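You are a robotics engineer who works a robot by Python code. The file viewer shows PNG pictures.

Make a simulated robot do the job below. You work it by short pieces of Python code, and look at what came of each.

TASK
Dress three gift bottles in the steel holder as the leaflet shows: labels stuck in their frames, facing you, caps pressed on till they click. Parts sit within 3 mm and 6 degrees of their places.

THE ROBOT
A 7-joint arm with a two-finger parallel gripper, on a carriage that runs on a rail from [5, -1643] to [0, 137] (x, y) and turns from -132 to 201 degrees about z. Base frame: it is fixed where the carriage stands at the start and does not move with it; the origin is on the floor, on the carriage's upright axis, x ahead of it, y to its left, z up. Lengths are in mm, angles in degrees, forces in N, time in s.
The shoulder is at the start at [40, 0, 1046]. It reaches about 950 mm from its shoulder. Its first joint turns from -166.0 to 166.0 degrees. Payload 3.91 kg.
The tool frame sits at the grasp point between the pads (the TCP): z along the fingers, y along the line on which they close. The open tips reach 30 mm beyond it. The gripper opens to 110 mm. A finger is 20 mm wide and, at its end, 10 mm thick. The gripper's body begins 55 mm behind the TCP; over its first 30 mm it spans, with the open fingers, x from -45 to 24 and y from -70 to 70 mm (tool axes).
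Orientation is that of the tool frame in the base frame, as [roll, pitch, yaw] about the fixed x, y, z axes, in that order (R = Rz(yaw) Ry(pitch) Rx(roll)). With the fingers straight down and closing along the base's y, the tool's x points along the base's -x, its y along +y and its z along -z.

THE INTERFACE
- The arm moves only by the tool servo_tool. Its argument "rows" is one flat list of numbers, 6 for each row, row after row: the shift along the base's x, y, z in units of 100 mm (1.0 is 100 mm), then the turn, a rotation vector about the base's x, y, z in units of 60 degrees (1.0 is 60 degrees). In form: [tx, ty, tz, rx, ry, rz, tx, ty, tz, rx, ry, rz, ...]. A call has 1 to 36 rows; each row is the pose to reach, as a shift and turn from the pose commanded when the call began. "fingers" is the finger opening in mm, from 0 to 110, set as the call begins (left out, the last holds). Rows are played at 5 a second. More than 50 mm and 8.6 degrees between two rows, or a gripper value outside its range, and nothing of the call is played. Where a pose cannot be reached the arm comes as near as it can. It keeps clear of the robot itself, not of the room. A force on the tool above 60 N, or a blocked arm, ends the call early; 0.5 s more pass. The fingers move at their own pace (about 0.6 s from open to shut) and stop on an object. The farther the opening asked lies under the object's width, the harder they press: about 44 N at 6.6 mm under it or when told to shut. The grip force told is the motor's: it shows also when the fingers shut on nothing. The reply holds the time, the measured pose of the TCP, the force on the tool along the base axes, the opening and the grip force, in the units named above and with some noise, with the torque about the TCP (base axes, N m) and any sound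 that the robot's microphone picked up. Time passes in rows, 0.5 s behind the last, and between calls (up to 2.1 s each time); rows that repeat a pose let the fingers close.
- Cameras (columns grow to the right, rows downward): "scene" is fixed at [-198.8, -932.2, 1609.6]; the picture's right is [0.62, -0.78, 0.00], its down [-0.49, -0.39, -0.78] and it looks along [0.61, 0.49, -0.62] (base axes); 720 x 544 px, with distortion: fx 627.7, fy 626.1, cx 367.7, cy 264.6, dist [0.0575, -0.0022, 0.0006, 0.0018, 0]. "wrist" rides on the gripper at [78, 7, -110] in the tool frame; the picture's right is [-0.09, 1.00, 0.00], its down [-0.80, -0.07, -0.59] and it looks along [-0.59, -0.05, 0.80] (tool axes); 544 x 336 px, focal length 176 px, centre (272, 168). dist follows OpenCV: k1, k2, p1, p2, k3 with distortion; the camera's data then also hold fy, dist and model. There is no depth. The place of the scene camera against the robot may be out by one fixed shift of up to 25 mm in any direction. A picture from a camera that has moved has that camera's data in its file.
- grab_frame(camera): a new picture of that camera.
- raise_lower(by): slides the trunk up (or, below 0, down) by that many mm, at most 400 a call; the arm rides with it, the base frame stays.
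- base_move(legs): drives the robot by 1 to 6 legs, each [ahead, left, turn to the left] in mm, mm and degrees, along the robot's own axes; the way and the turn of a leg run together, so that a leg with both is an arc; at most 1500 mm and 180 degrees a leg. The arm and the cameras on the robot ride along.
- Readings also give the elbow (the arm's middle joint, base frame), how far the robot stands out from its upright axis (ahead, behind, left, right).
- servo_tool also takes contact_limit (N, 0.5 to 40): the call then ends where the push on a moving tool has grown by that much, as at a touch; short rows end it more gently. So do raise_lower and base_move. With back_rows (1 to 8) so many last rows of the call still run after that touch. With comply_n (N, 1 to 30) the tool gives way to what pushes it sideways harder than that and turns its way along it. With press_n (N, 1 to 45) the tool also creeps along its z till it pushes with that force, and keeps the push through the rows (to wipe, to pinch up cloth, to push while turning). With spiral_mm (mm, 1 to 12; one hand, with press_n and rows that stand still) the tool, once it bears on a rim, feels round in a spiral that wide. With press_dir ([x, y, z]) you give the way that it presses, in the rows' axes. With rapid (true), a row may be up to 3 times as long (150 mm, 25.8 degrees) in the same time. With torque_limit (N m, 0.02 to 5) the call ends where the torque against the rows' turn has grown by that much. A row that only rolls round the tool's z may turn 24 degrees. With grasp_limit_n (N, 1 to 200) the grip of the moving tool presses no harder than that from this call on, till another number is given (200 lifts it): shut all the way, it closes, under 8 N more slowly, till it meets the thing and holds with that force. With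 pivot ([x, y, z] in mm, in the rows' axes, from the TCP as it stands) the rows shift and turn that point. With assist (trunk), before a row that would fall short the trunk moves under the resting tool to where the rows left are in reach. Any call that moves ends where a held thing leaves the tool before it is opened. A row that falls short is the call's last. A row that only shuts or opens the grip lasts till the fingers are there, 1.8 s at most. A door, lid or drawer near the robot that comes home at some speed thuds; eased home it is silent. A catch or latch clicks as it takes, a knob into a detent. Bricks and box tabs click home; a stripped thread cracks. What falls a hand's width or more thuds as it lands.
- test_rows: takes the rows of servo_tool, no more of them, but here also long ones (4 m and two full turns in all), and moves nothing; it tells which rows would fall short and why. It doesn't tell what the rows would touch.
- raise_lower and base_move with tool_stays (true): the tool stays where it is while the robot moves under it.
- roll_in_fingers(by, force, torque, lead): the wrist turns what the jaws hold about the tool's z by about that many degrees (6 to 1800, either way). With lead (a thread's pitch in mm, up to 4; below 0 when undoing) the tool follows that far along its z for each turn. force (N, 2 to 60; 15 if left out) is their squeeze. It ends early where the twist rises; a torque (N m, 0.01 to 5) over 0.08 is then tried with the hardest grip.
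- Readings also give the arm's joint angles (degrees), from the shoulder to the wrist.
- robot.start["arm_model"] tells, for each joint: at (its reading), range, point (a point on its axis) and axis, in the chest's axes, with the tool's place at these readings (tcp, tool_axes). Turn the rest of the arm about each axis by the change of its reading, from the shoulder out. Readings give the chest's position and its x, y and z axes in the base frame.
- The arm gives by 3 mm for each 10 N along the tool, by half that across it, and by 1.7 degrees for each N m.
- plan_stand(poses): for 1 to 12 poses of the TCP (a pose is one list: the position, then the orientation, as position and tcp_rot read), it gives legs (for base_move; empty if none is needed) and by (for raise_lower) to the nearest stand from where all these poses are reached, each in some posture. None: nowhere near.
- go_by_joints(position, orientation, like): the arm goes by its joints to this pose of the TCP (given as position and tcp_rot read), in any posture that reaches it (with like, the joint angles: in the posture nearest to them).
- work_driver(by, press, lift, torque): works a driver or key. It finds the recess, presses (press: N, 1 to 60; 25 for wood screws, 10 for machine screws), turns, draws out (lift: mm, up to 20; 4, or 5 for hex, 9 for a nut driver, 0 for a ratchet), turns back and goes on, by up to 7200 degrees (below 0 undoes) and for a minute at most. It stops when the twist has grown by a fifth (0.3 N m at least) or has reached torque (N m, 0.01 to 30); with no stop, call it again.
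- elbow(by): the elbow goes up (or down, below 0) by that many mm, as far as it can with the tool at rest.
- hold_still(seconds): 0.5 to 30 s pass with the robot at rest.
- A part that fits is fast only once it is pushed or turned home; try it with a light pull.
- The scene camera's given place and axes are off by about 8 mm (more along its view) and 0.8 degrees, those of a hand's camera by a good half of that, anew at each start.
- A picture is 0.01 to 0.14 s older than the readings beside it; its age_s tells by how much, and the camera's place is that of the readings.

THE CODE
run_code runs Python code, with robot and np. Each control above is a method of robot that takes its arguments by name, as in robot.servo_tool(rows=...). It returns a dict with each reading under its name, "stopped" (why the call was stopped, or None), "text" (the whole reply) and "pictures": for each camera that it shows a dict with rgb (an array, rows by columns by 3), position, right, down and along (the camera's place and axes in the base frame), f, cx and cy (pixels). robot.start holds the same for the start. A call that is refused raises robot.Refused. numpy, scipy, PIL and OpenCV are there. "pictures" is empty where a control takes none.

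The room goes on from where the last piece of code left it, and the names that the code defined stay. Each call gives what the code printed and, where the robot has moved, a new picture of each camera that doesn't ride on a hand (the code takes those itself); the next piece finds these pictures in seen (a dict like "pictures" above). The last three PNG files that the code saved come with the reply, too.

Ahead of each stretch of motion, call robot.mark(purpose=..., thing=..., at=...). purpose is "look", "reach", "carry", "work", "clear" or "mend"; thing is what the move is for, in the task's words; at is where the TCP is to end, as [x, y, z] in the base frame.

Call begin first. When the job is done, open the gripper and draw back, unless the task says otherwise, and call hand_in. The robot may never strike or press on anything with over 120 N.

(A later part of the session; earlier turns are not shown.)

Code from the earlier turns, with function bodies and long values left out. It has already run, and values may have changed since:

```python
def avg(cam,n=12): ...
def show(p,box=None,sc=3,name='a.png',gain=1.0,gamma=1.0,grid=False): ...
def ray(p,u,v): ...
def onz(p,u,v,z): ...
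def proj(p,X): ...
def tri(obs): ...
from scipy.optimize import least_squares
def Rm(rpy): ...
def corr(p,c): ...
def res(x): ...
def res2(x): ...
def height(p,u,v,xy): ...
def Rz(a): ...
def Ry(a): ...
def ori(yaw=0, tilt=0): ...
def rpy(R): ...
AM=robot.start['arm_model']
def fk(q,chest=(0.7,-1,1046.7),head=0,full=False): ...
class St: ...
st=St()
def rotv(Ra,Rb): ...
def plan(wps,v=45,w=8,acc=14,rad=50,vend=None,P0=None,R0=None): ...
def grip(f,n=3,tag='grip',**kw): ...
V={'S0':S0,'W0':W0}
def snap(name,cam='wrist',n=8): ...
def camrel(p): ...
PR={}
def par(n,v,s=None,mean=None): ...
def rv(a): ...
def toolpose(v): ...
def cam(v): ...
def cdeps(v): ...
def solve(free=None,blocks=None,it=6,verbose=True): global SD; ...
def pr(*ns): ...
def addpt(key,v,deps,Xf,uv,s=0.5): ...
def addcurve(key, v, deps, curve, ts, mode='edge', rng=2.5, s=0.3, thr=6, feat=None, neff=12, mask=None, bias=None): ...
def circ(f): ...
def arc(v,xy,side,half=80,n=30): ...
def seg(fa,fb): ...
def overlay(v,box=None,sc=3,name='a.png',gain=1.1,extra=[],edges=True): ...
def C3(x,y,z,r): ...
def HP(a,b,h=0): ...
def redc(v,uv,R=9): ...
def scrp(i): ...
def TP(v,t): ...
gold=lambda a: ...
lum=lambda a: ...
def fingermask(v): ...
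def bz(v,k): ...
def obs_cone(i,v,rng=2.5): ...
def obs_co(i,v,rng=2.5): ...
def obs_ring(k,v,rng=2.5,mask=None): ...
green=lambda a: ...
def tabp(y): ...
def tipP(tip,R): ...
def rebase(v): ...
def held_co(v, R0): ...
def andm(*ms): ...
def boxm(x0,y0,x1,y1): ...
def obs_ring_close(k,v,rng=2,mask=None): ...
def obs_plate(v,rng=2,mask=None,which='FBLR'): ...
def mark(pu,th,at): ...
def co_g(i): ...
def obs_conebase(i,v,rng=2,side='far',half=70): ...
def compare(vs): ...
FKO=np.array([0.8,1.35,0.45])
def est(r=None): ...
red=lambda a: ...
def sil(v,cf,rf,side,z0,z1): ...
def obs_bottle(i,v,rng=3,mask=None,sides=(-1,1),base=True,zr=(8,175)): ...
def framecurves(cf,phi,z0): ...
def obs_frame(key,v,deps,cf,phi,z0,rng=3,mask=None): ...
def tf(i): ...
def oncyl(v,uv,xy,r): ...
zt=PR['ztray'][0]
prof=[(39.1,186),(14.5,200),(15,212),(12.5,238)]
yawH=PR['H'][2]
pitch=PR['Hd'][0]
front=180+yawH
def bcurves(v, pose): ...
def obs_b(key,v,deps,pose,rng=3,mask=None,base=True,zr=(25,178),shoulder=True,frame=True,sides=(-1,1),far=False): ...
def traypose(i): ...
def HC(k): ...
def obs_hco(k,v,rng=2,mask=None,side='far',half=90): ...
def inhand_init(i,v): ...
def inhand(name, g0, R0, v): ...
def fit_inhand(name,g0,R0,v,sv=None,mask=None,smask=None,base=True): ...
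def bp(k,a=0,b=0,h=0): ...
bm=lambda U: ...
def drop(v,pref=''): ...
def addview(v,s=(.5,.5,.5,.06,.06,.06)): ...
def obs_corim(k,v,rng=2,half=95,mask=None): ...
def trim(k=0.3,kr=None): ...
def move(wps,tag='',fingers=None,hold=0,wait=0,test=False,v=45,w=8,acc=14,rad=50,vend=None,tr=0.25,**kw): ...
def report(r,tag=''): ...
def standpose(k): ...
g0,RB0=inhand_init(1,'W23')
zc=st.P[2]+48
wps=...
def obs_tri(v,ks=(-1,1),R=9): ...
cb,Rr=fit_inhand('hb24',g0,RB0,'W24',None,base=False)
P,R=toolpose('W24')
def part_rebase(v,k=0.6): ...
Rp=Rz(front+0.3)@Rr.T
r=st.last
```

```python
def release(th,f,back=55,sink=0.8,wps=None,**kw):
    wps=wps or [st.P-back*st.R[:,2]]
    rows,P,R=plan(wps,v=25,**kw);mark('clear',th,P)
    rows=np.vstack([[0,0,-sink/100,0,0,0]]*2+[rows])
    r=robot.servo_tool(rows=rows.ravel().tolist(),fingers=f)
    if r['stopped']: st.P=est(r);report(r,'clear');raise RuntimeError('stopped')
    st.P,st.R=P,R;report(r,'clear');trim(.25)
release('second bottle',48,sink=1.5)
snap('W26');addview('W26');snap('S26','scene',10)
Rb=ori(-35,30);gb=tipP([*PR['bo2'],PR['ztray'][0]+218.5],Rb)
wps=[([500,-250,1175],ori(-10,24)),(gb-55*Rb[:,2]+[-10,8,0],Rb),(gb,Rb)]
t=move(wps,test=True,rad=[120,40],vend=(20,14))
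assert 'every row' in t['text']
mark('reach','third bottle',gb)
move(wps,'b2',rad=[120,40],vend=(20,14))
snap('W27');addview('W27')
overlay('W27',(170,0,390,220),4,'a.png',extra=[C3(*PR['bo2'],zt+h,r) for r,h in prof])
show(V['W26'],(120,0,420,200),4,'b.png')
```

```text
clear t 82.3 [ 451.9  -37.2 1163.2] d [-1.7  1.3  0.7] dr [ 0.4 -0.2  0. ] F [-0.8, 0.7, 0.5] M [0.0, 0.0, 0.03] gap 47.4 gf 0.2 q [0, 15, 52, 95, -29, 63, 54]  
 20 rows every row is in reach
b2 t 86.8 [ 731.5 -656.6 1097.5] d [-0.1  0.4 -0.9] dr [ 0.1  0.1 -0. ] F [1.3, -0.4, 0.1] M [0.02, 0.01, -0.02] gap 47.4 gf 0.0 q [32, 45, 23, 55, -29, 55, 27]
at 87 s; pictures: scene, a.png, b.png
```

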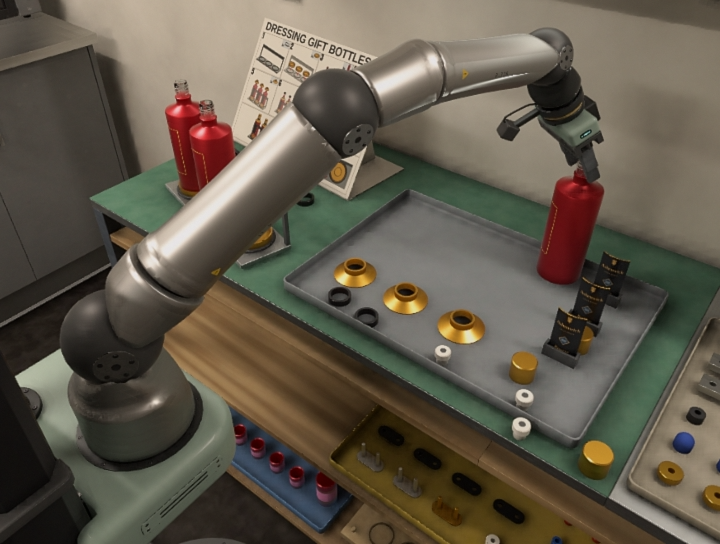

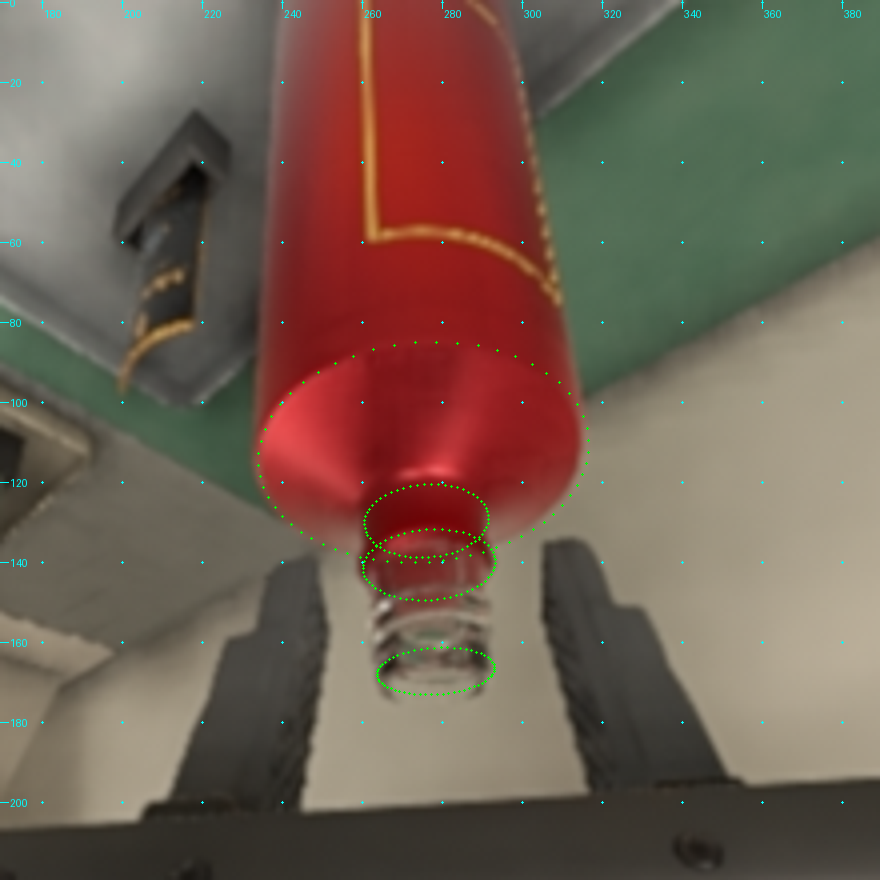

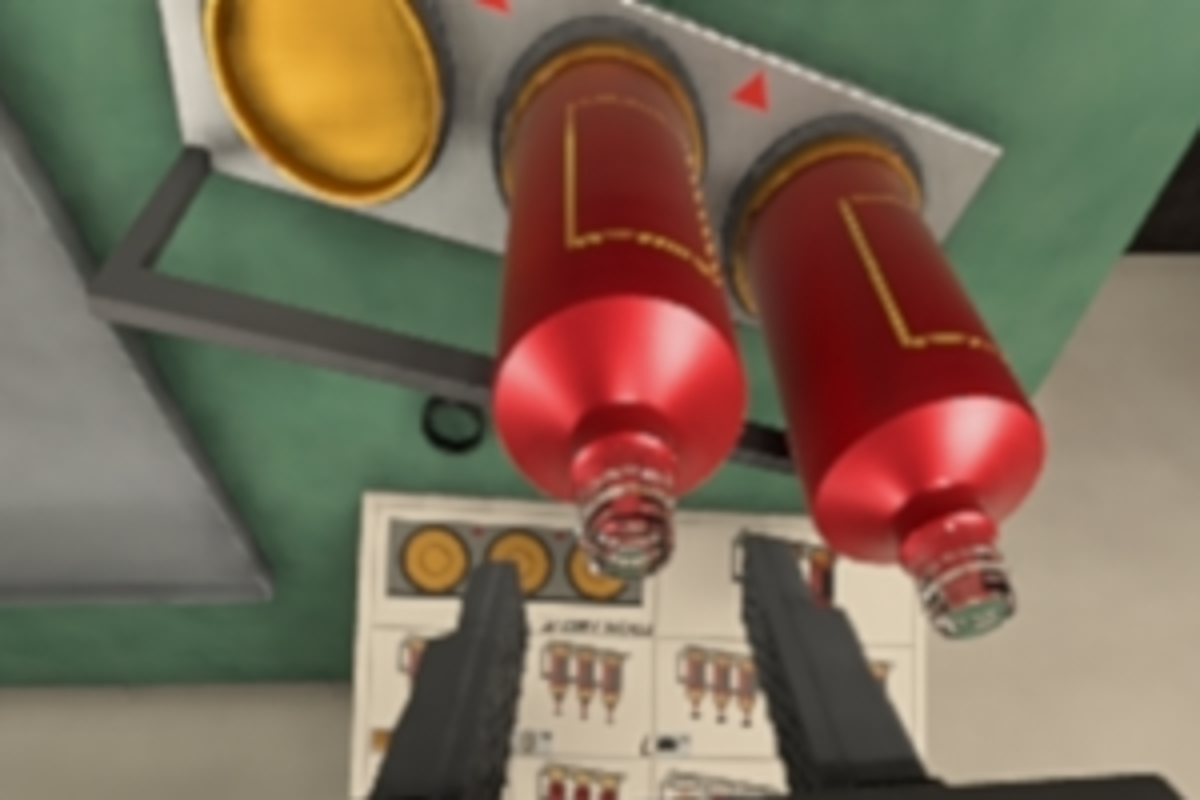

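```python
for rng in(3,1.5):
    obs_b('b2','W27',['bo2','fr2','ztray'],traypose(2),rng,base=False);solve(free=['v_W27'],verbose=False)
pr('v_W27')
par('sb0',[0,1,164],[2,2,5]);obs_tri('W26',R=6);obs_corim(1,'W26',half=60);obs_corim(0,'W26')
for rng in(3,1.5):
    obs_b('sb0','W26',['sb0','H','hbz'],standpose(0),rng,base=False);obs_b('sb1','W26',['sb1','H','hbz'],standpose(1),rng,base=False,mask=lambda U:U[:,0]>312)
    obs_b('sb0','S26',['sb0','H','hbz'],standpose(0),rng,base=False,shoulder=False,sides=(1,))
    solve(free=['sb0','sb1','hbz','v_W26'],verbose=False)
pr('sb0','sb1','hbz','v_W26')
g0,RB0=inhand_init(2,'W27');print(g0);g0[1]=0
Rr=RB0;cb=g0-228*Rr[:,2];Rp=Rz(front)@Rr.T
grip(15,3)
zc=st.P[2]+48
wps=[np.r_[st.P[:2]+[-10,6],zc],([450,-400,zc],Rz(-20)@Rp),(np.r_[(HP(-58,-205)-Rp@cb)[:2],zc],Rz(-5)@Rp),(bp(-1,-20,-5,40),Rp),(bp(-1,0,0,26),Rp)]
t=move(wps,test=True,rad=[25,80,50,20],v=38,acc=9);assert 'every row' in t['text']
mark('carry','third bottle',bp(-1,0,0,4))
move(wps,'carry',rad=[25,80,50,20],v=38,acc=9,tr=0)
snap('W28');addview('W28');snap('S28','scene',10)
for rng in(2.5,1.5):
    obs_b('sb0','W28',['sb0','H','hbz'],standpose(0),rng,base=False,mask=lambda U:U[:,0]>322)
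    solve(free=['v_W28'],verbose=False)
pr('v_W28')
cb,Rr=fit_inhand('hb28',g0,RB0,'W28',None,base=False)
P,R=toolpose('W28');print('base-coaster',P+R@cb-HC(-1))
cb,Rr=fit_inhand('hb28',g0,RB0,'W28','S28',base=True,smask=lambda U:(U[:,0]>240)|(U[:,1]>200))
P,R=toolpose('W28');print('base-coaster',P+R@cb-HC(-1),'tool-cmd',P-st.P,rotv(st.R,R))
overlay('W28',(150,0,450,200),4,'a.png');overlay('S28',(190,110,300,270),7,'b.png',extra=[C3(*(P+R@cb),39)[::2],C3(*(HC(-1)+[0,0,18.4]),43.5)])
```

```text
v_W27 [-0.05 -0.11  0.46  0.   -0.04 -0.02] +- [0.2  0.16 0.3  0.05 0.05 0.06]
sb0 [ -0.38   1.35 164.64] +- [0.13 0.16 0.27]
sb1 [-1.5000e-01  5.3000e-01  1.6174e+02] +- [0.08 0.08 0.18]
hbz [3.32] +- [0.15]
v_W26 [-0.14 -0.59  0.86 -0.04 -0.02 -0.03] +- [0.23 0.22 0.3  0.04 0.04 0.05]
[-5.47200439 -1.17416143 20.29312729]
grip t 87.7 [ 729.9 -656.8 1099.7] d [-1.7  0.   1.6] dr [-0.2  0.1 -0.2] F [-0.7, 1.3, 1.9] M [-0.11, 0.06, -0.01] gap 25.2 gf 44.1 q [32, 45, 23, 55, -29, 55, 27]  ['mean force: [-0.79, 0.52, 2.22]']
 25 rows every row is in reach
carry t 93.7 [ 437.1 -148.7 1130. ] d [-0.1  0.9 -0.5] dr [-0.2  0.2 -0.3] F [1.3, -0.6, -5.0] M [-0.02, 0.08, -0.03] gap 25.1 gf 44.5 q [10, -5, 41, 119, -10, 37, 26]  
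v_W28 [-1.37  1.31  1.44 -0.04 -0.02  0.04] +- [0.27 0.24 0.31 0.05 0.05 0.06]
hb28 [-0.32 -0.21 -0.41 -0.29 -0.03  2.89] +- [0.16 0.15 0.67 0.11 0.12 0.25] base [ 451.3 -145.7  887.9] axis tilt [ 0.14 -0.09] az 166.9
base-coaster [-0.47913982  0.7667759  26.38709318]
hb28 [-0.93 -0.25  3.12  0.05 -0.48  2.74] +- [0.12 0.16 0.37 0.1  0.08 0.22] base [ 451.5 -146.2  885.2] axis tilt [0.66 0.12] az 166.7
base-coaster [-0.33026926  0.33288902 23.63759905] tool-cmd [-0.01364531  0.70854478 -0.07722307] [-0.19415488  0.18213815 -0.25189031]
at 94 s; pictures: scene, a.png, b.png
```

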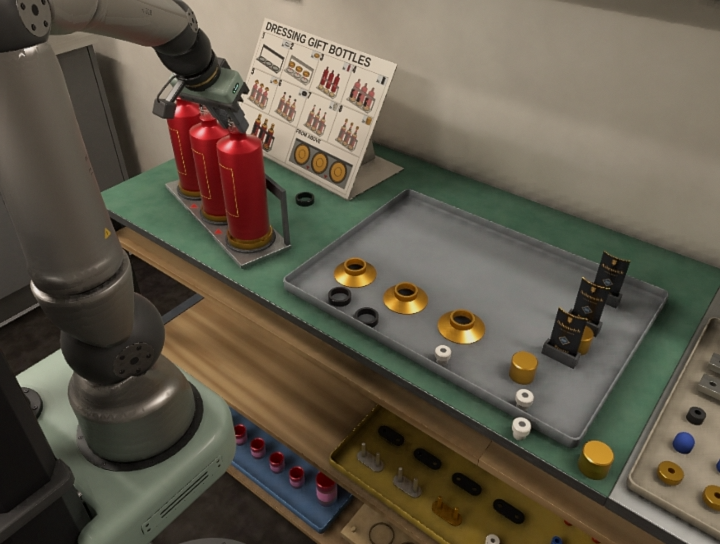

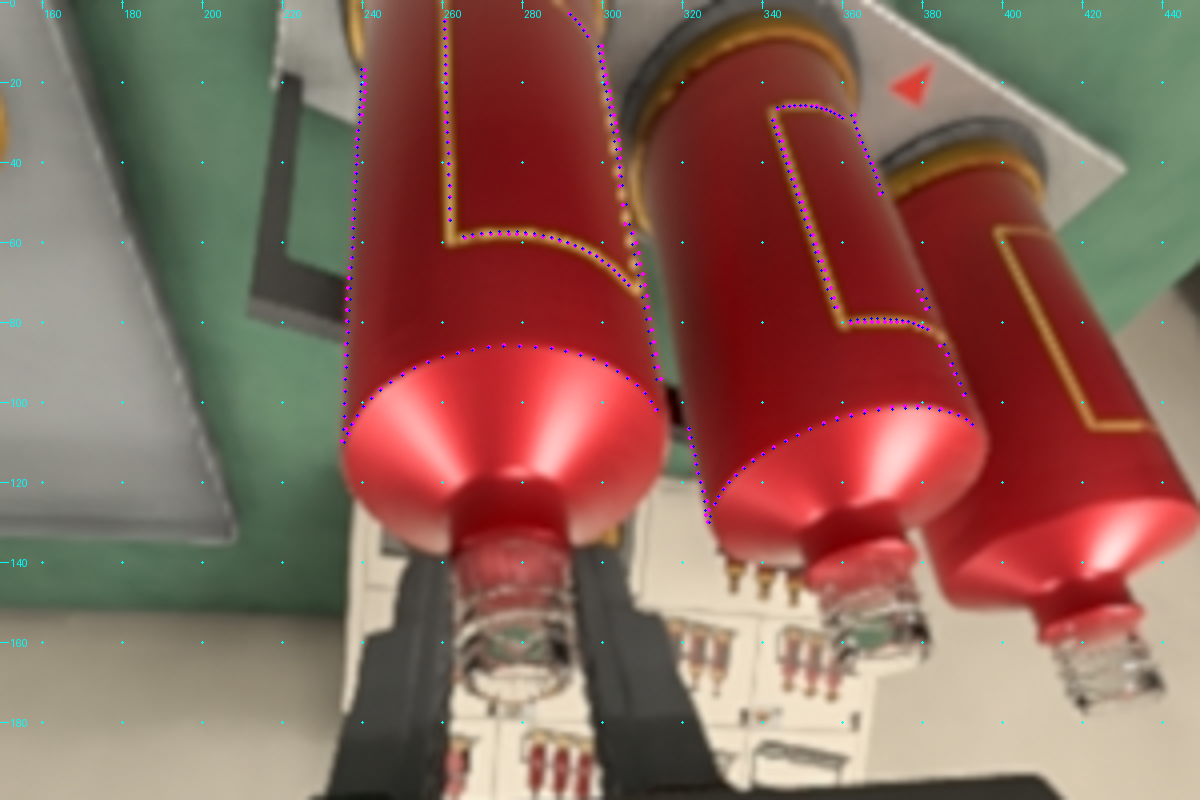

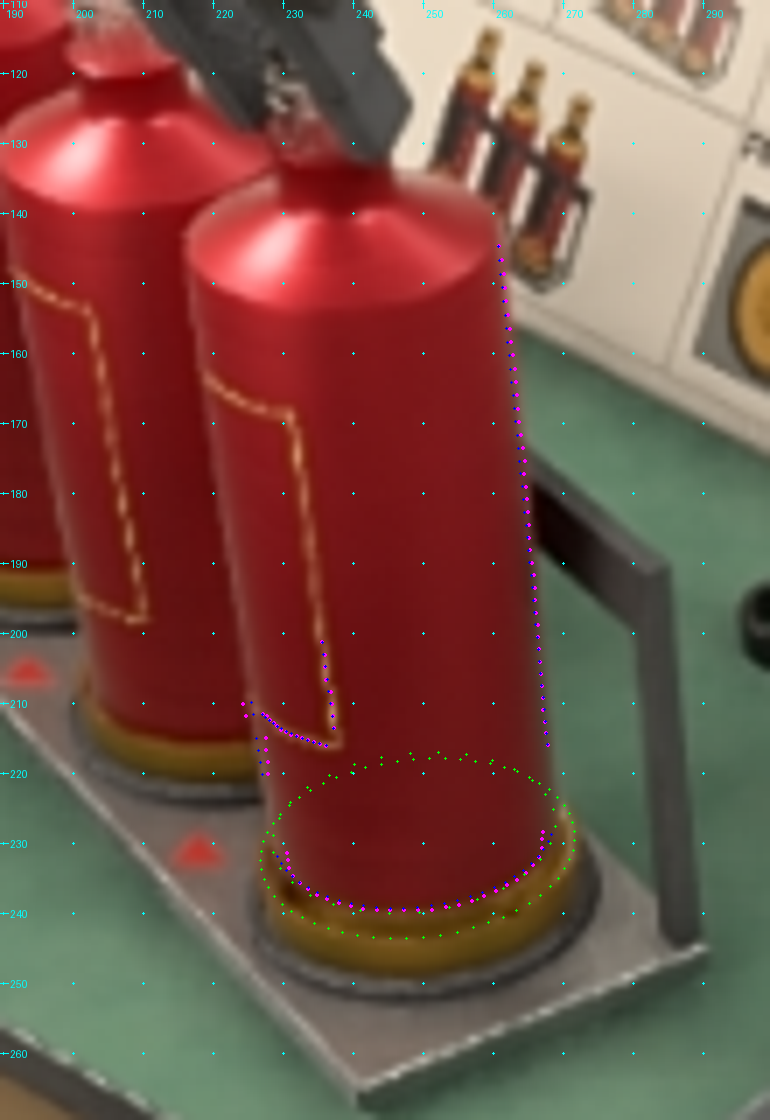

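```python
cb,Rr=fit_inhand('hb28',g0,RB0,'W28',None,base=False);drop('S28')
part_rebase('W28',0.5)
Rp=Rz(front)@Rr.T
move([(bp(-1,0,0,22),Rp),(bp(-1,0,0,0),Rp)],'set',v=6,rad=2,contact_limit=5)
r=st.last;print(est()+Rm(r['tcp_rot'])@cb-HC(-1))
snap('W29');addview('W29');snap('S29','scene',10)
show(V['S29'],(190,110,300,270),6,'b.png',1.2,grid=20)
# label geometry from pictures already taken
show(V['W11'],(0,50,180,290),5,'a.png',1.5,0.8,grid=20)
show(V['W27'],(185,15,245,110),10,'c.png',1.5,0.8,grid=10)
```

```text
hb28 [-0.92 -0.22  3.09  0.06 -0.47  2.76] +- [0.12 0.16 0.37 0.1  0.08 0.22] base [ 451.5 -146.2  885.2] axis tilt [0.65 0.13] az 166.8
set t 95.5 [ 434.6 -150.2 1109.9] d [ 0.  -1.2 -0. ] dr [-0.  -0.1  0.1] F [-0.5, 0.3, -6.3] M [-0.04, 0.13, 0.01] gap 25.1 gf 43.8 q [11, -4, 43, 122, -16, 34, 34] STOP:stopped in row 5: the force on the tool changed by as much as was asked; the commanded pose now lies 
[ 0.54358042 -1.23810093  3.3942676 ]
at 95 s; pictures: scene, b.png, a.png, c.png
```

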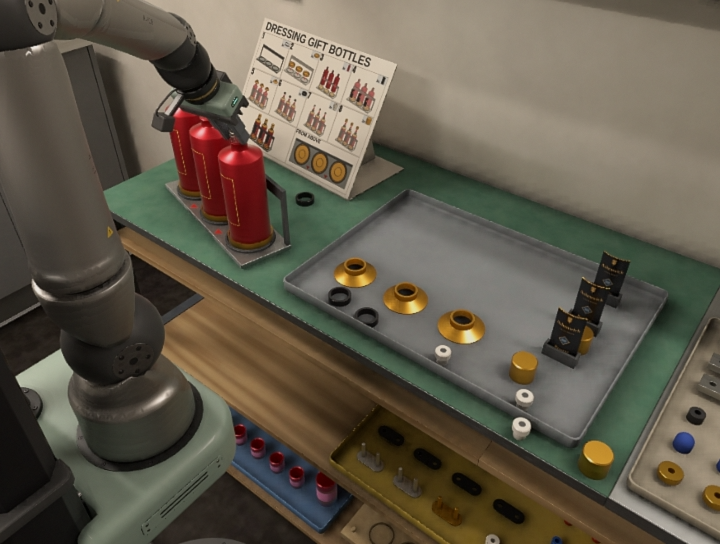

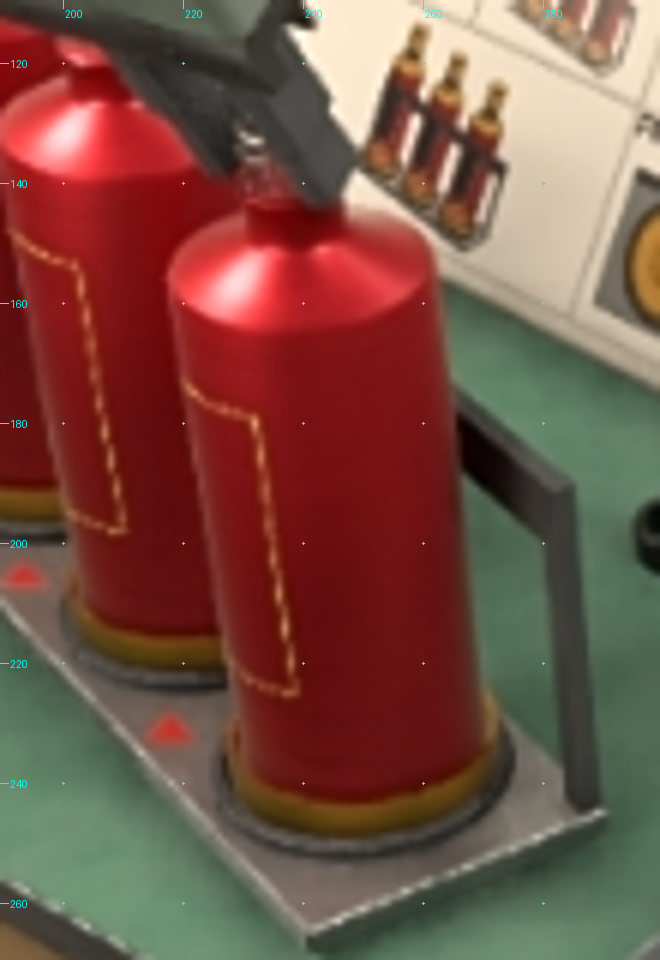

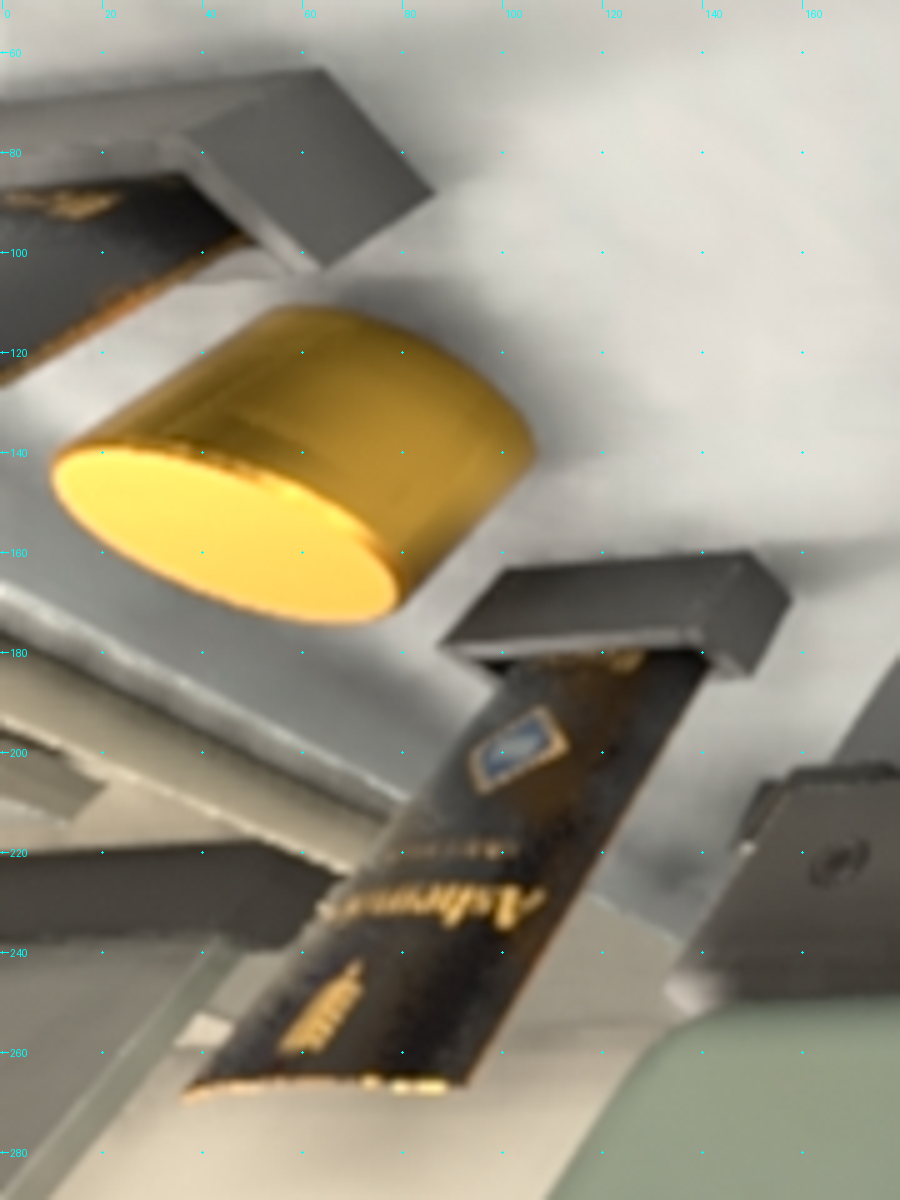

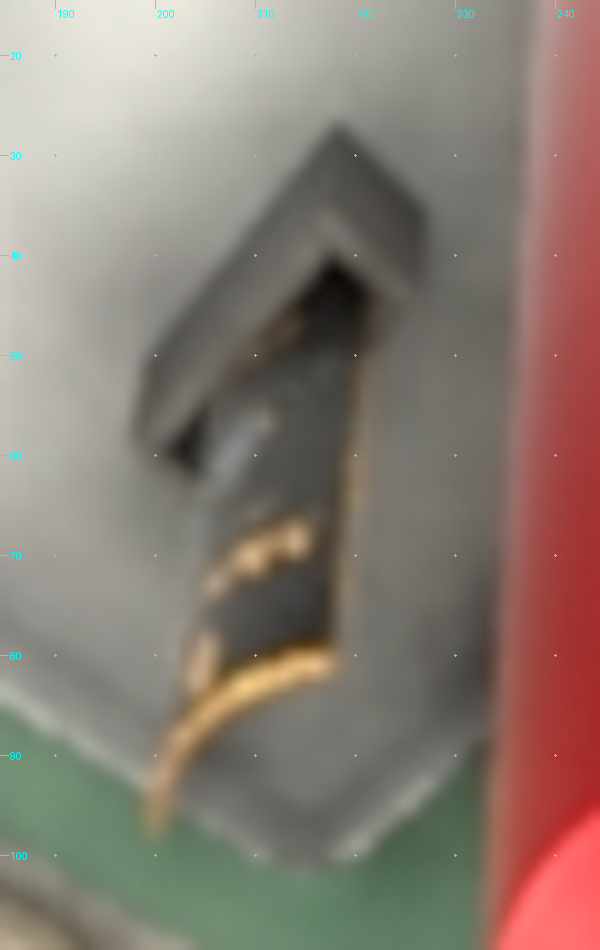

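```python
c2=cam('S2')
for k,obs in {'L1+':[('S2',(581.7,276.7)),('W11',(92.5,266.5))],'L1-':[('S2',(609.8,288)),('W11',(36.3,269))],'L2+':[('S2',(603.3,250.5)),('W27',(218.3,81))],'L2-':[('S2',(629.7,260.5)),('W27',(199.8,98))]}.items():
    X,e=tri([(cam(v),*uv) for v,uv in obs]);print(k,X.round(1),np.round(e,1))
zt=PR['ztray'][0];print(zt)
for k,uv in {'st0 F+':(64.3,63.5),'st0 B+':(86,88),'st1 F+':(149.3,159.7),'st1 B+':(158,169.5),'st1 F-':(101,163.3)}.items(): print(k,onz(cam('W11'),*uv,zt).round(1))
print(height(cam('W11'),64.5,103.5,onz(cam('W11'),86,88,zt)).round(1),height(cam('W11'),149.3,184.7,onz(cam('W11'),158,169.5,zt)).round(1))
for uv in[(558.2,307.5),(587.2,318.7)]: print(onz(c2,*uv,950).round(1))
show(V['S2'],(535,240,640,375),9,'a.png',1.5,0.8,grid=10)
show(V['W2'],(50,120,175,220),9,'b.png',1.4,0.8,grid=10)
show(V['W7'],(0,140,140,275),8,'c.png',1.4,0.8,grid=10)
```

```text
L1+ [ 632.2 -737.9  949.9] [0.3 0.3]
L1- [ 633.4 -783.4  949.8] [0. 0.]
L2+ [ 723.  -738.3  950.2] [0.7 0.7]
L2- [ 722.6 -782.9  950.5] [0.5 0.5]
853.9072778452102
st0 F+ [ 531.6 -734.   853.9]
st0 B+ [ 547.5 -733.9  853.9]
st1 F+ [ 621.8 -733.9  853.9]
st1 B+ [ 637.4 -733.9  853.9]
st1 F- [ 622.1 -787.3  853.9]
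[ 548.  -733.8  874.7] [ 637.2 -734.1  874.5]
[ 539.8 -739.6  950. ]
[ 543.5 -783.7  950. ]
at 95 s; pictures: a.png, b.png, c.png
```

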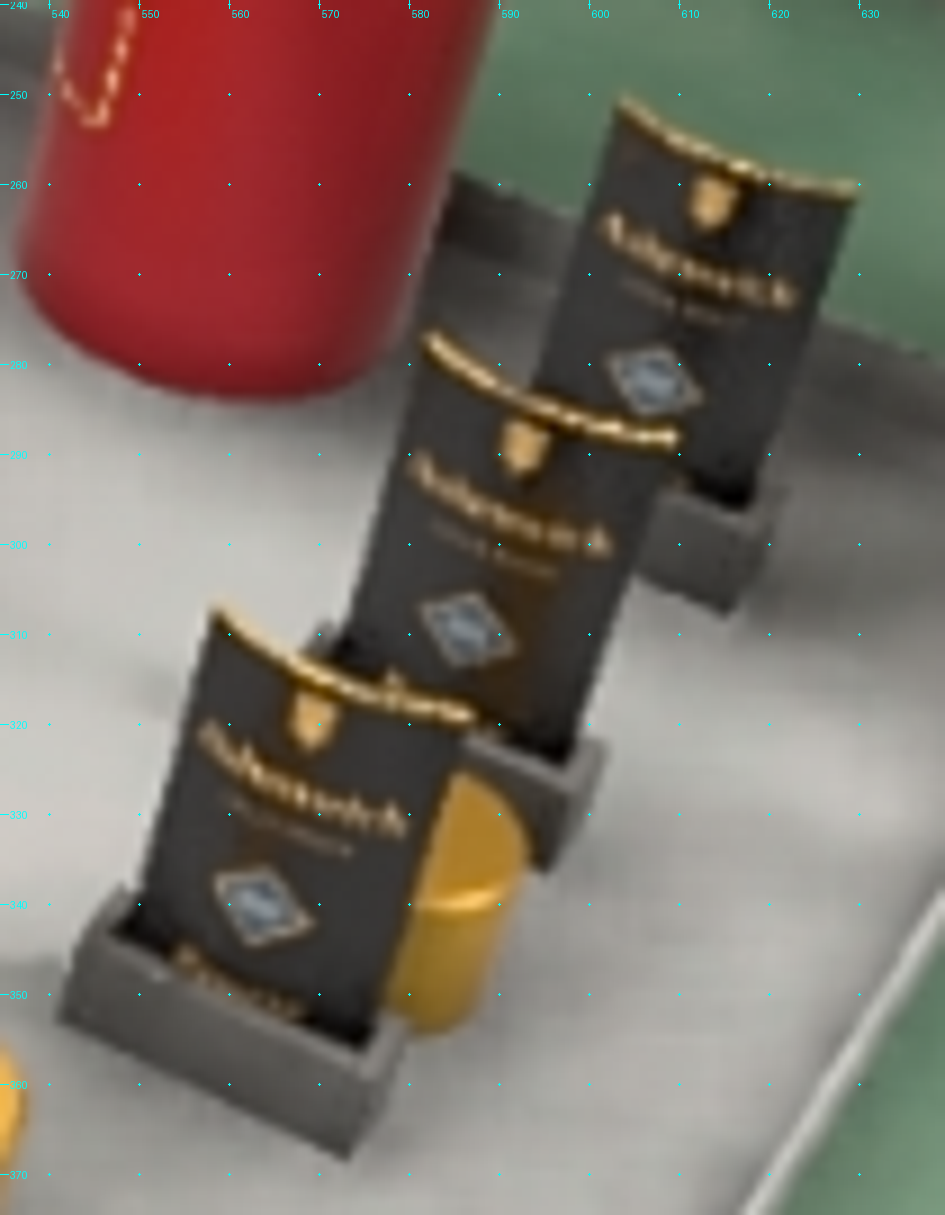

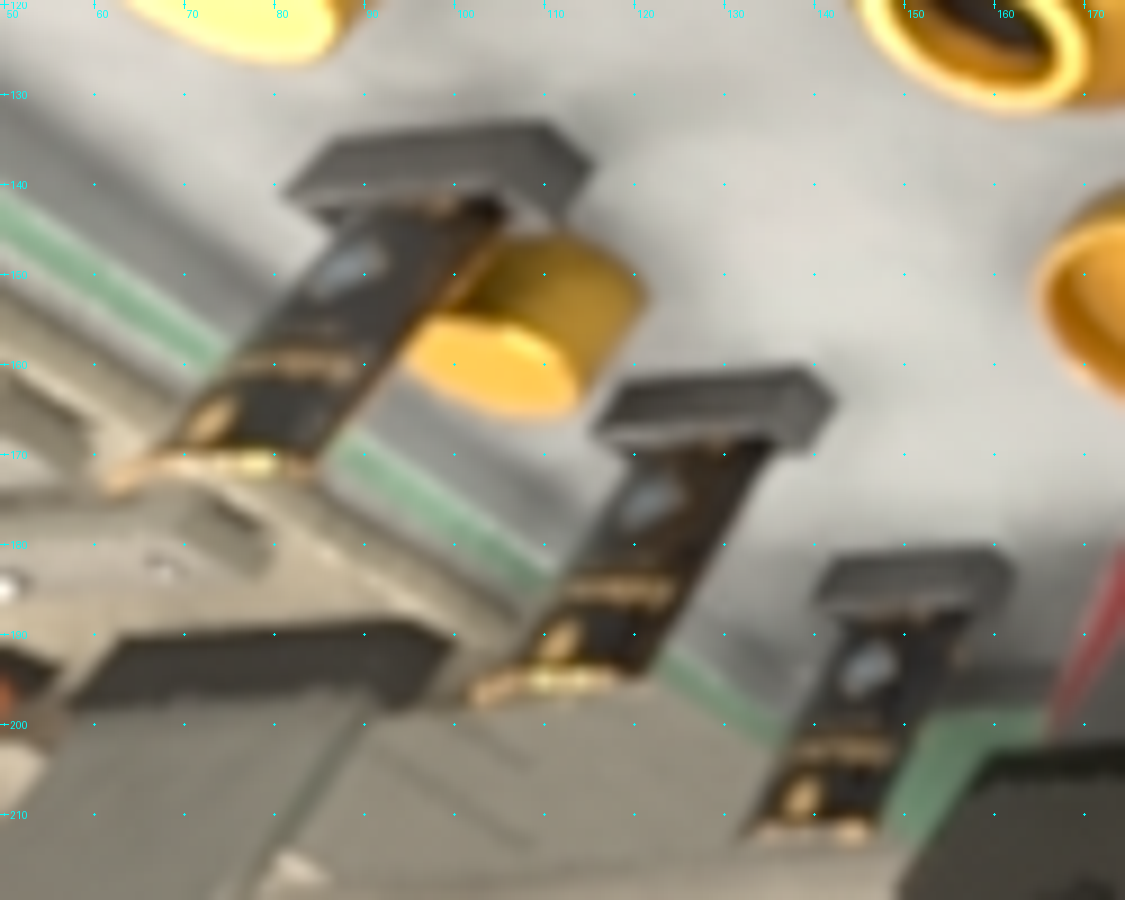

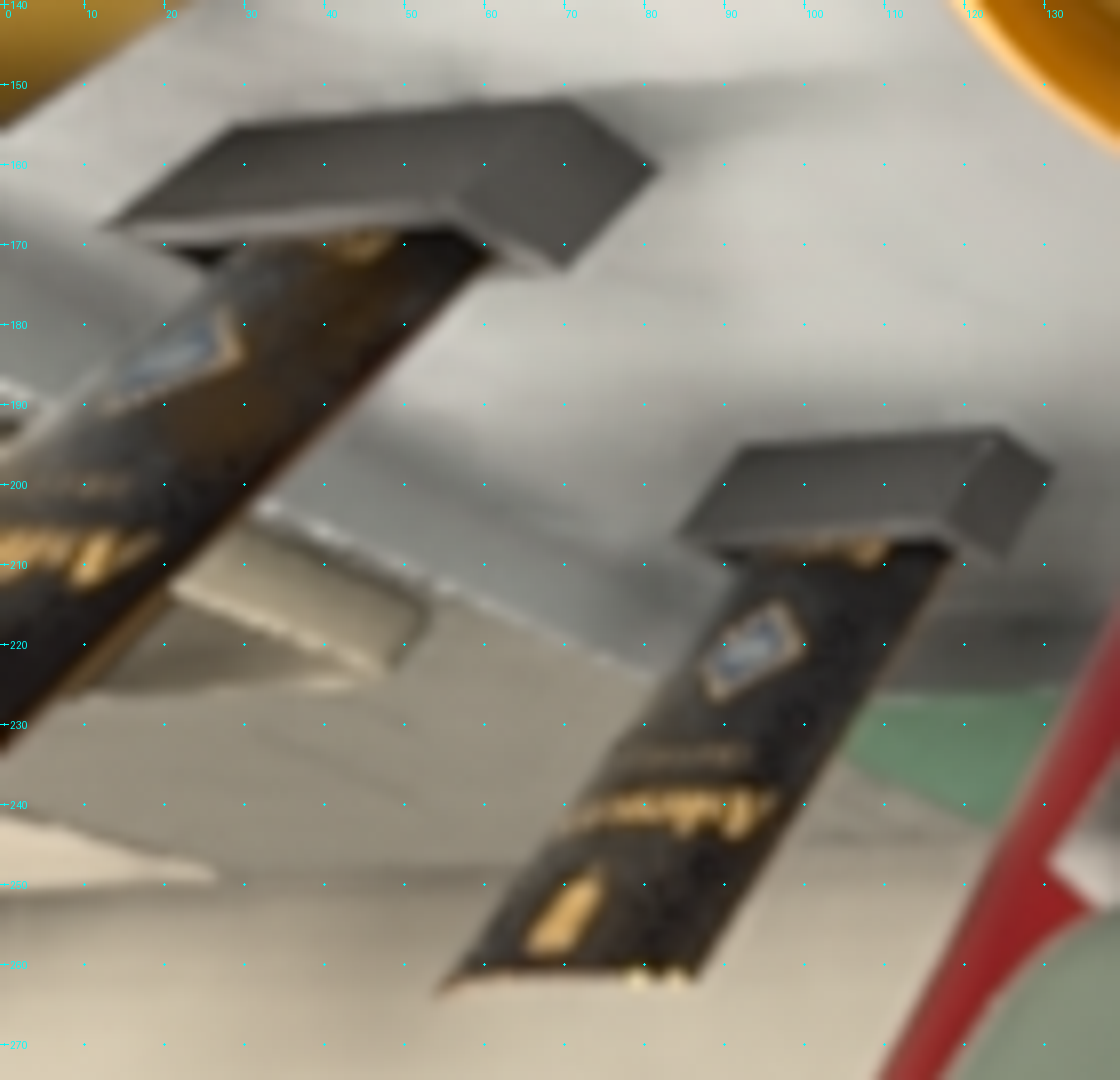

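```python
par('rail',[46,54,124,104],[5,3,8,8]) # front a, back a, top h, bottom h
def rl(i,j): return seg(lambda:HP(PR['rail'][i],-170,PR['rail'][j]),lambda:HP(PR['rail'][i],170,PR['rail'][j]))
for k,v,uv,f in [('rFT','S2',(281.5,191.5),lambda:HP(PR['rail'][0],-PR['Hd'][1],PR['rail'][2])),('rBT','S2',(285,190.3),lambda:HP(PR['rail'][1],-PR['Hd'][1],PR['rail'][2]))]: print(k,proj(cam(v),f()),uv)
ts=np.linspace(0,1,40)
for rng in(3,1.5):
    for v,m in [('W2',lambda U:U[:,0]>405),('S2',lambda U:(U[:,0]<248)),('W22',lambda U:(U[:,0]<238)&(U[:,0]>195)),('W26',lambda U:U[:,0]<212),('W24',lambda U:U[:,0]<218),('W5',lambda U:U[:,0]<105),('W16',lambda U:U[:,0]>465)]:
        if v not in('W5',): addcurve('railB',v,['H','rail'],rl(1,2),ts,'edge',rng,mask=m,thr=4,neff=4)
        if v not in('W5',): addcurve('railF',v,['H','rail'],rl(0,3),ts,'edge',rng,mask=m,thr=4,neff=4)
        if v in('W2','S2'): addcurve('railFT',v,['H','rail'],rl(0,2),ts,'edge',rng/2,feat=lum,mask=m,thr=2,neff=2)
    solve(free=['rail'],verbose=False);pr('rail')
par('capd',[19,33],[3,4])
for i,xy in enumerate([(468,-728),(576,-770),(381,-876)]): par('cap%d'%i,xy)
par('ztab',852,3)
def capz(i): return PR['ztab'][0] if i==2 else PR['ztray'][0]
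def obs_cap(i,v,rng=2.5,mask=None):
    n='cap%d'%i;m=andm(fingermask(v),mask,lambda U:U[:,0]>-1);D=[n,'ztray','ztab','capd']
    addcurve(n+'base',v,D,circ(lambda:(*PR[n],capz(i)+.3,PR['capd'][0])),arc(v,PR[n],'near',70),'edge',rng,feat=gold,mask=m,bias=bz(v,'gold'),neff=6)
    addcurve(n+'top',v,D,circ(lambda:(*PR[n],capz(i)+PR['capd'][1],PR['capd'][0]-.4)),arc(v,PR[n],'far',80),'edge',rng,feat=gold,mask=m,bias=bz(v,'gold'),neff=6)
    for s in(-1,1): addcurve(n+'sil%d'%s,v,D,sil(v,lambda:PR[n],lambda:PR['capd'][0],s,capz(i)+4,capz(i)+28),np.linspace(0,1,12),'edge',rng,feat=gold,mask=m,bias=bz(v,'gold'),neff=3)
PR['cap0']=onz(cam('S2'),524,360,zt+33)[:2];PR['cap2']=onz(cam('S2'),597.5,452,852+33)[:2];PR['cap1']=onz(cam('W11'),44.5,156,zt+33)[:2]
for rng in(4,2,1.5):
    obs_cap(0,'S2',rng);obs_cap(0,'W2',rng);obs_cap(1,'W11',rng);obs_cap(2,'S2',rng);obs_cap(2,'W0',rng);obs_cap(1,'W2',rng,lambda U:U[:,0]>106)
    solve(free=['cap0','cap1','cap2','capd','ztab'],verbose=False)
pr('cap0','cap1','cap2','capd','ztab')
overlay('W26',(120,0,420,200),4,'a.png')
P,R=toolpose('W21');box=[np.array([P+R@[x,y,z] for x in np.linspace(-45,24,12) for y in(-70,70) for z in(-55,-85)])]
overlay('S21',(100,0,260,120),8,'b.png',extra=box,edges=False)
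P,R=toolpose('W29');box=[np.array([P+R@[x,y,z] for x in np.linspace(-45,24,12) for y in(-70,70) for z in(-55,-85)]),np.array([P+R@[-45,0,z] for z in np.arange(-55,-250,-10)])]
overlay('S29',(100,0,290,160),7,'c.png',extra=box,edges=False,gain=1.6)
```

```text
rFT [[282.0825536  191.68188576]] (281.5, 191.5)
rBT [[285.86364568 190.33517103]] (285, 190.3)
rail [ 46.04  55.17 122.66 101.32] +- [0.33 0.25 0.2  0.55]
rail [ 46.05  55.11 122.66 101.35] +- [0.33 0.25 0.21 0.55]
cap0 [ 467.76 -731.02] +- [0.14 0.14]
cap1 [ 580.08 -770.29] +- [0.11 0.18]
cap2 [ 382.21 -880.17] +- [0.34 0.13]
capd [18.7  35.43] +- [0.06 0.14]
ztab [850.03] +- [0.41]
at 95 s; pictures: a.png, b.png, c.png
```

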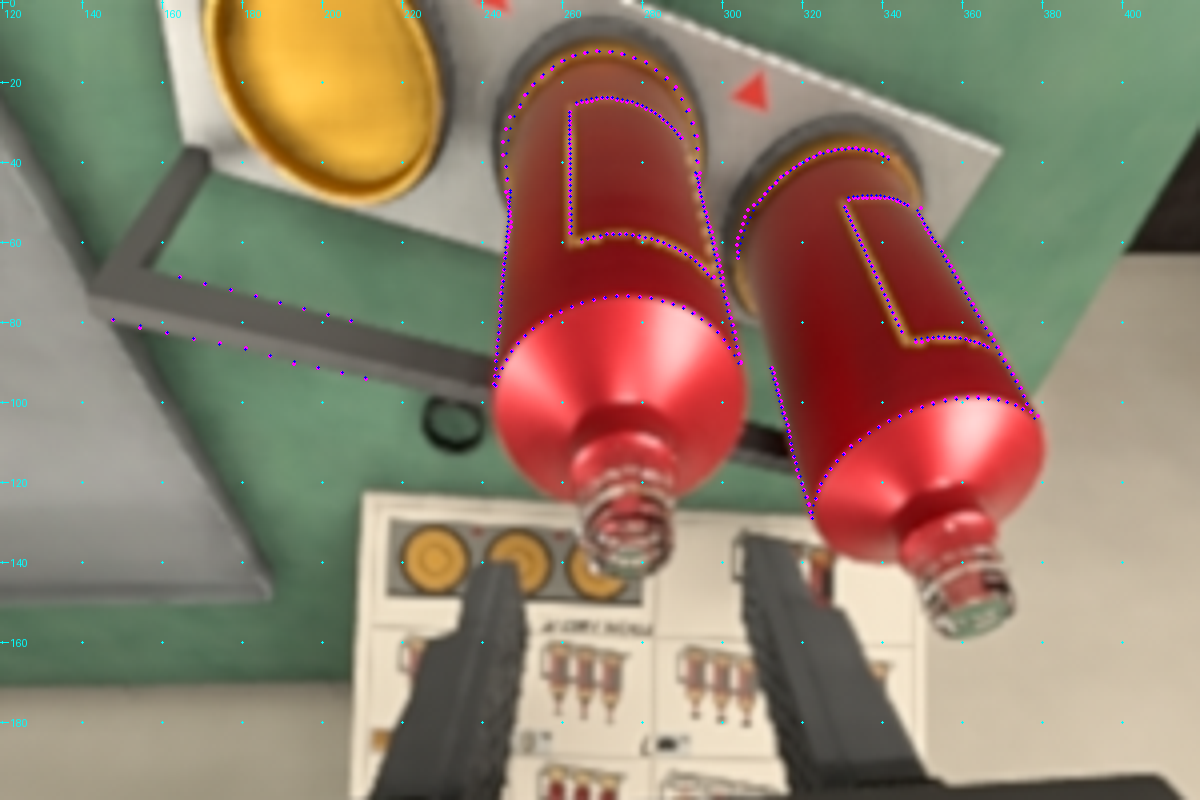

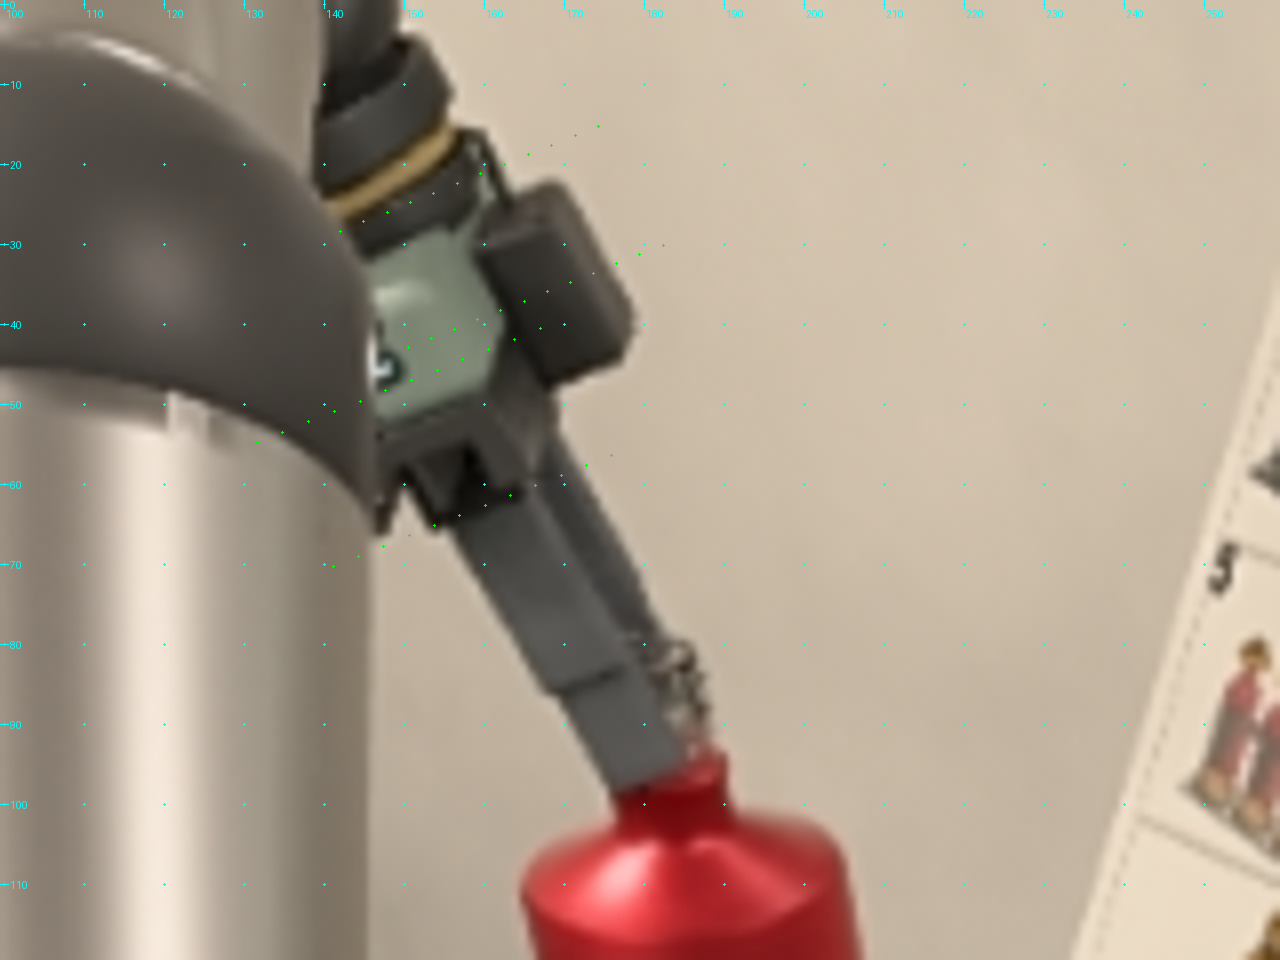

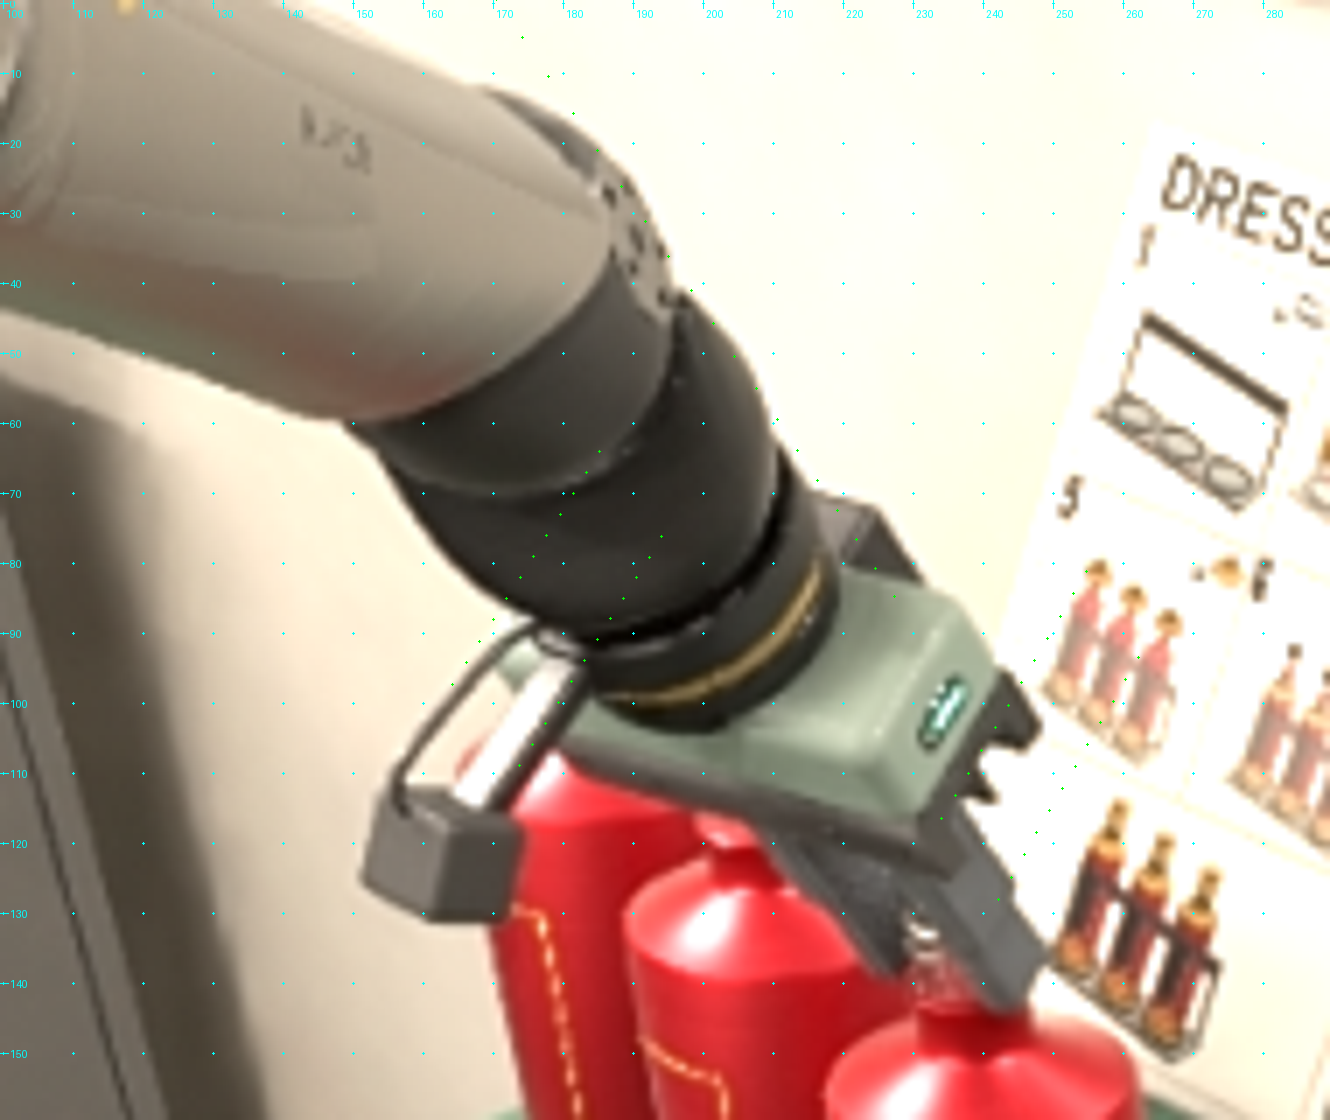

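```python
CH=np.array(st.last['chest position']);LIM=np.array(AM['range'])
def ik(P,R,q0,w3=0.02):
    q0=np.array(q0,float)
    def f(q):
        p,r=fk(q,CH);return np.r_[p+FKO-P,3*rotv(R,r),w3*(q-q0)]
    o=least_squares(f,np.clip(q0,LIM[:,0]+1,LIM[:,1]-1),bounds=(LIM[:,0],LIM[:,1]));return o.x,np.linalg.norm(o.fun[:6])
RL=ori(0,85);pre=tipP([541.5-45,-761.5,934],RL)
qn=np.array(st.last['joint angles'])
for q3 in(0,20):
    q,e=ik(pre,RL,[55,30,q3,110,60,-70,-30]);print(q.round(0),e,fk(q,CH,full=True)[2][3].round(0))
q,e=ik(pre,RL,[55,30,10,110,-60,-70,30]);print(q.round(0),e,fk(q,CH,full=True)[2][3].round(0))
qc,e=ik(st.P-55*st.R[:,2],st.R,qn);print('clear',qc.round(0))
for t in np.linspace(0,1,9):
    P,R,pts=fk(qc+(q-qc)*t,CH,full=True);print((P+30*R[:,2]).round(0),'z',R[:,2].round(2),'y',R[:,1].round(2),'wrist',pts[5].round(0))
for k in(-1,0,1):
    Rl=ori(yawH,85);P=tipP(HP(-35,k*pitch,3.4+131),Rl);qq,e=ik(P,Rl,[-55,20,0,130,70,-80,0]);print(k,qq.round(0),round(e,2))
```

```text
[ 51.  47. -12. 114. -60. -83.  21.] 0.025670684382422152 [ 226. -603. 1277.]
[ 59.  47.  -3. 114. -63. -78.  18.] 0.02781703311708689 [ 196. -620. 1280.]
[ 62.  47.   2. 114. -64. -75.  17.] 0.0032752929730759054 [ 181. -629. 1280.]
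clear [  7. -12.  37. 120.  -6.  41.  25.]
[ 421. -152. 1131.] z [ 0.5   0.08 -0.86] y [-0.16  0.99 -0.  ] wrist [ 304. -171. 1334.]
[ 518. -222. 1125.] z [ 0.63  0.07 -0.77] y [-0.09  1.    0.01] wrist [ 370. -238. 1307.]
[ 592. -310. 1114.] z [ 0.74  0.04 -0.67] y [-0.03  1.    0.01] wrist [ 419. -318. 1272.]
[ 639. -406. 1095.] z [ 0.82 -0.   -0.57] y [0.01 1.   0.  ] wrist [ 446. -405. 1229.]
[ 658. -502. 1071.] z [ 0.88 -0.03 -0.47] y [ 0.03  1.   -0.02] wrist [ 450. -495. 1180.]
[ 650. -591. 1040.] z [ 0.93 -0.05 -0.37] y [ 0.04  1.   -0.03] wrist [ 431. -580. 1126.]
[ 617. -667. 1005.] z [ 0.96 -0.04 -0.28] y [ 0.04  1.   -0.04] wrist [ 392. -656. 1070.]
[ 565. -725.  968.] z [ 0.98 -0.03 -0.18] y [ 0.02  1.   -0.03] wrist [ 334. -718. 1012.]
[ 496. -763.  934.] z [ 1.   -0.   -0.09] y [0. 1. 0.] wrist [ 262. -763.  954.]
-1 [-60.  29.   3. 140.  79. -84. -12.] 0.0
0 [-62.  37.   4. 120.  83. -84. -24.] 0.01
1 [-63.  47.   6.  96.  85. -85. -38.] 0.01
at 95 s; pictures: none, as the robot has not moved
```

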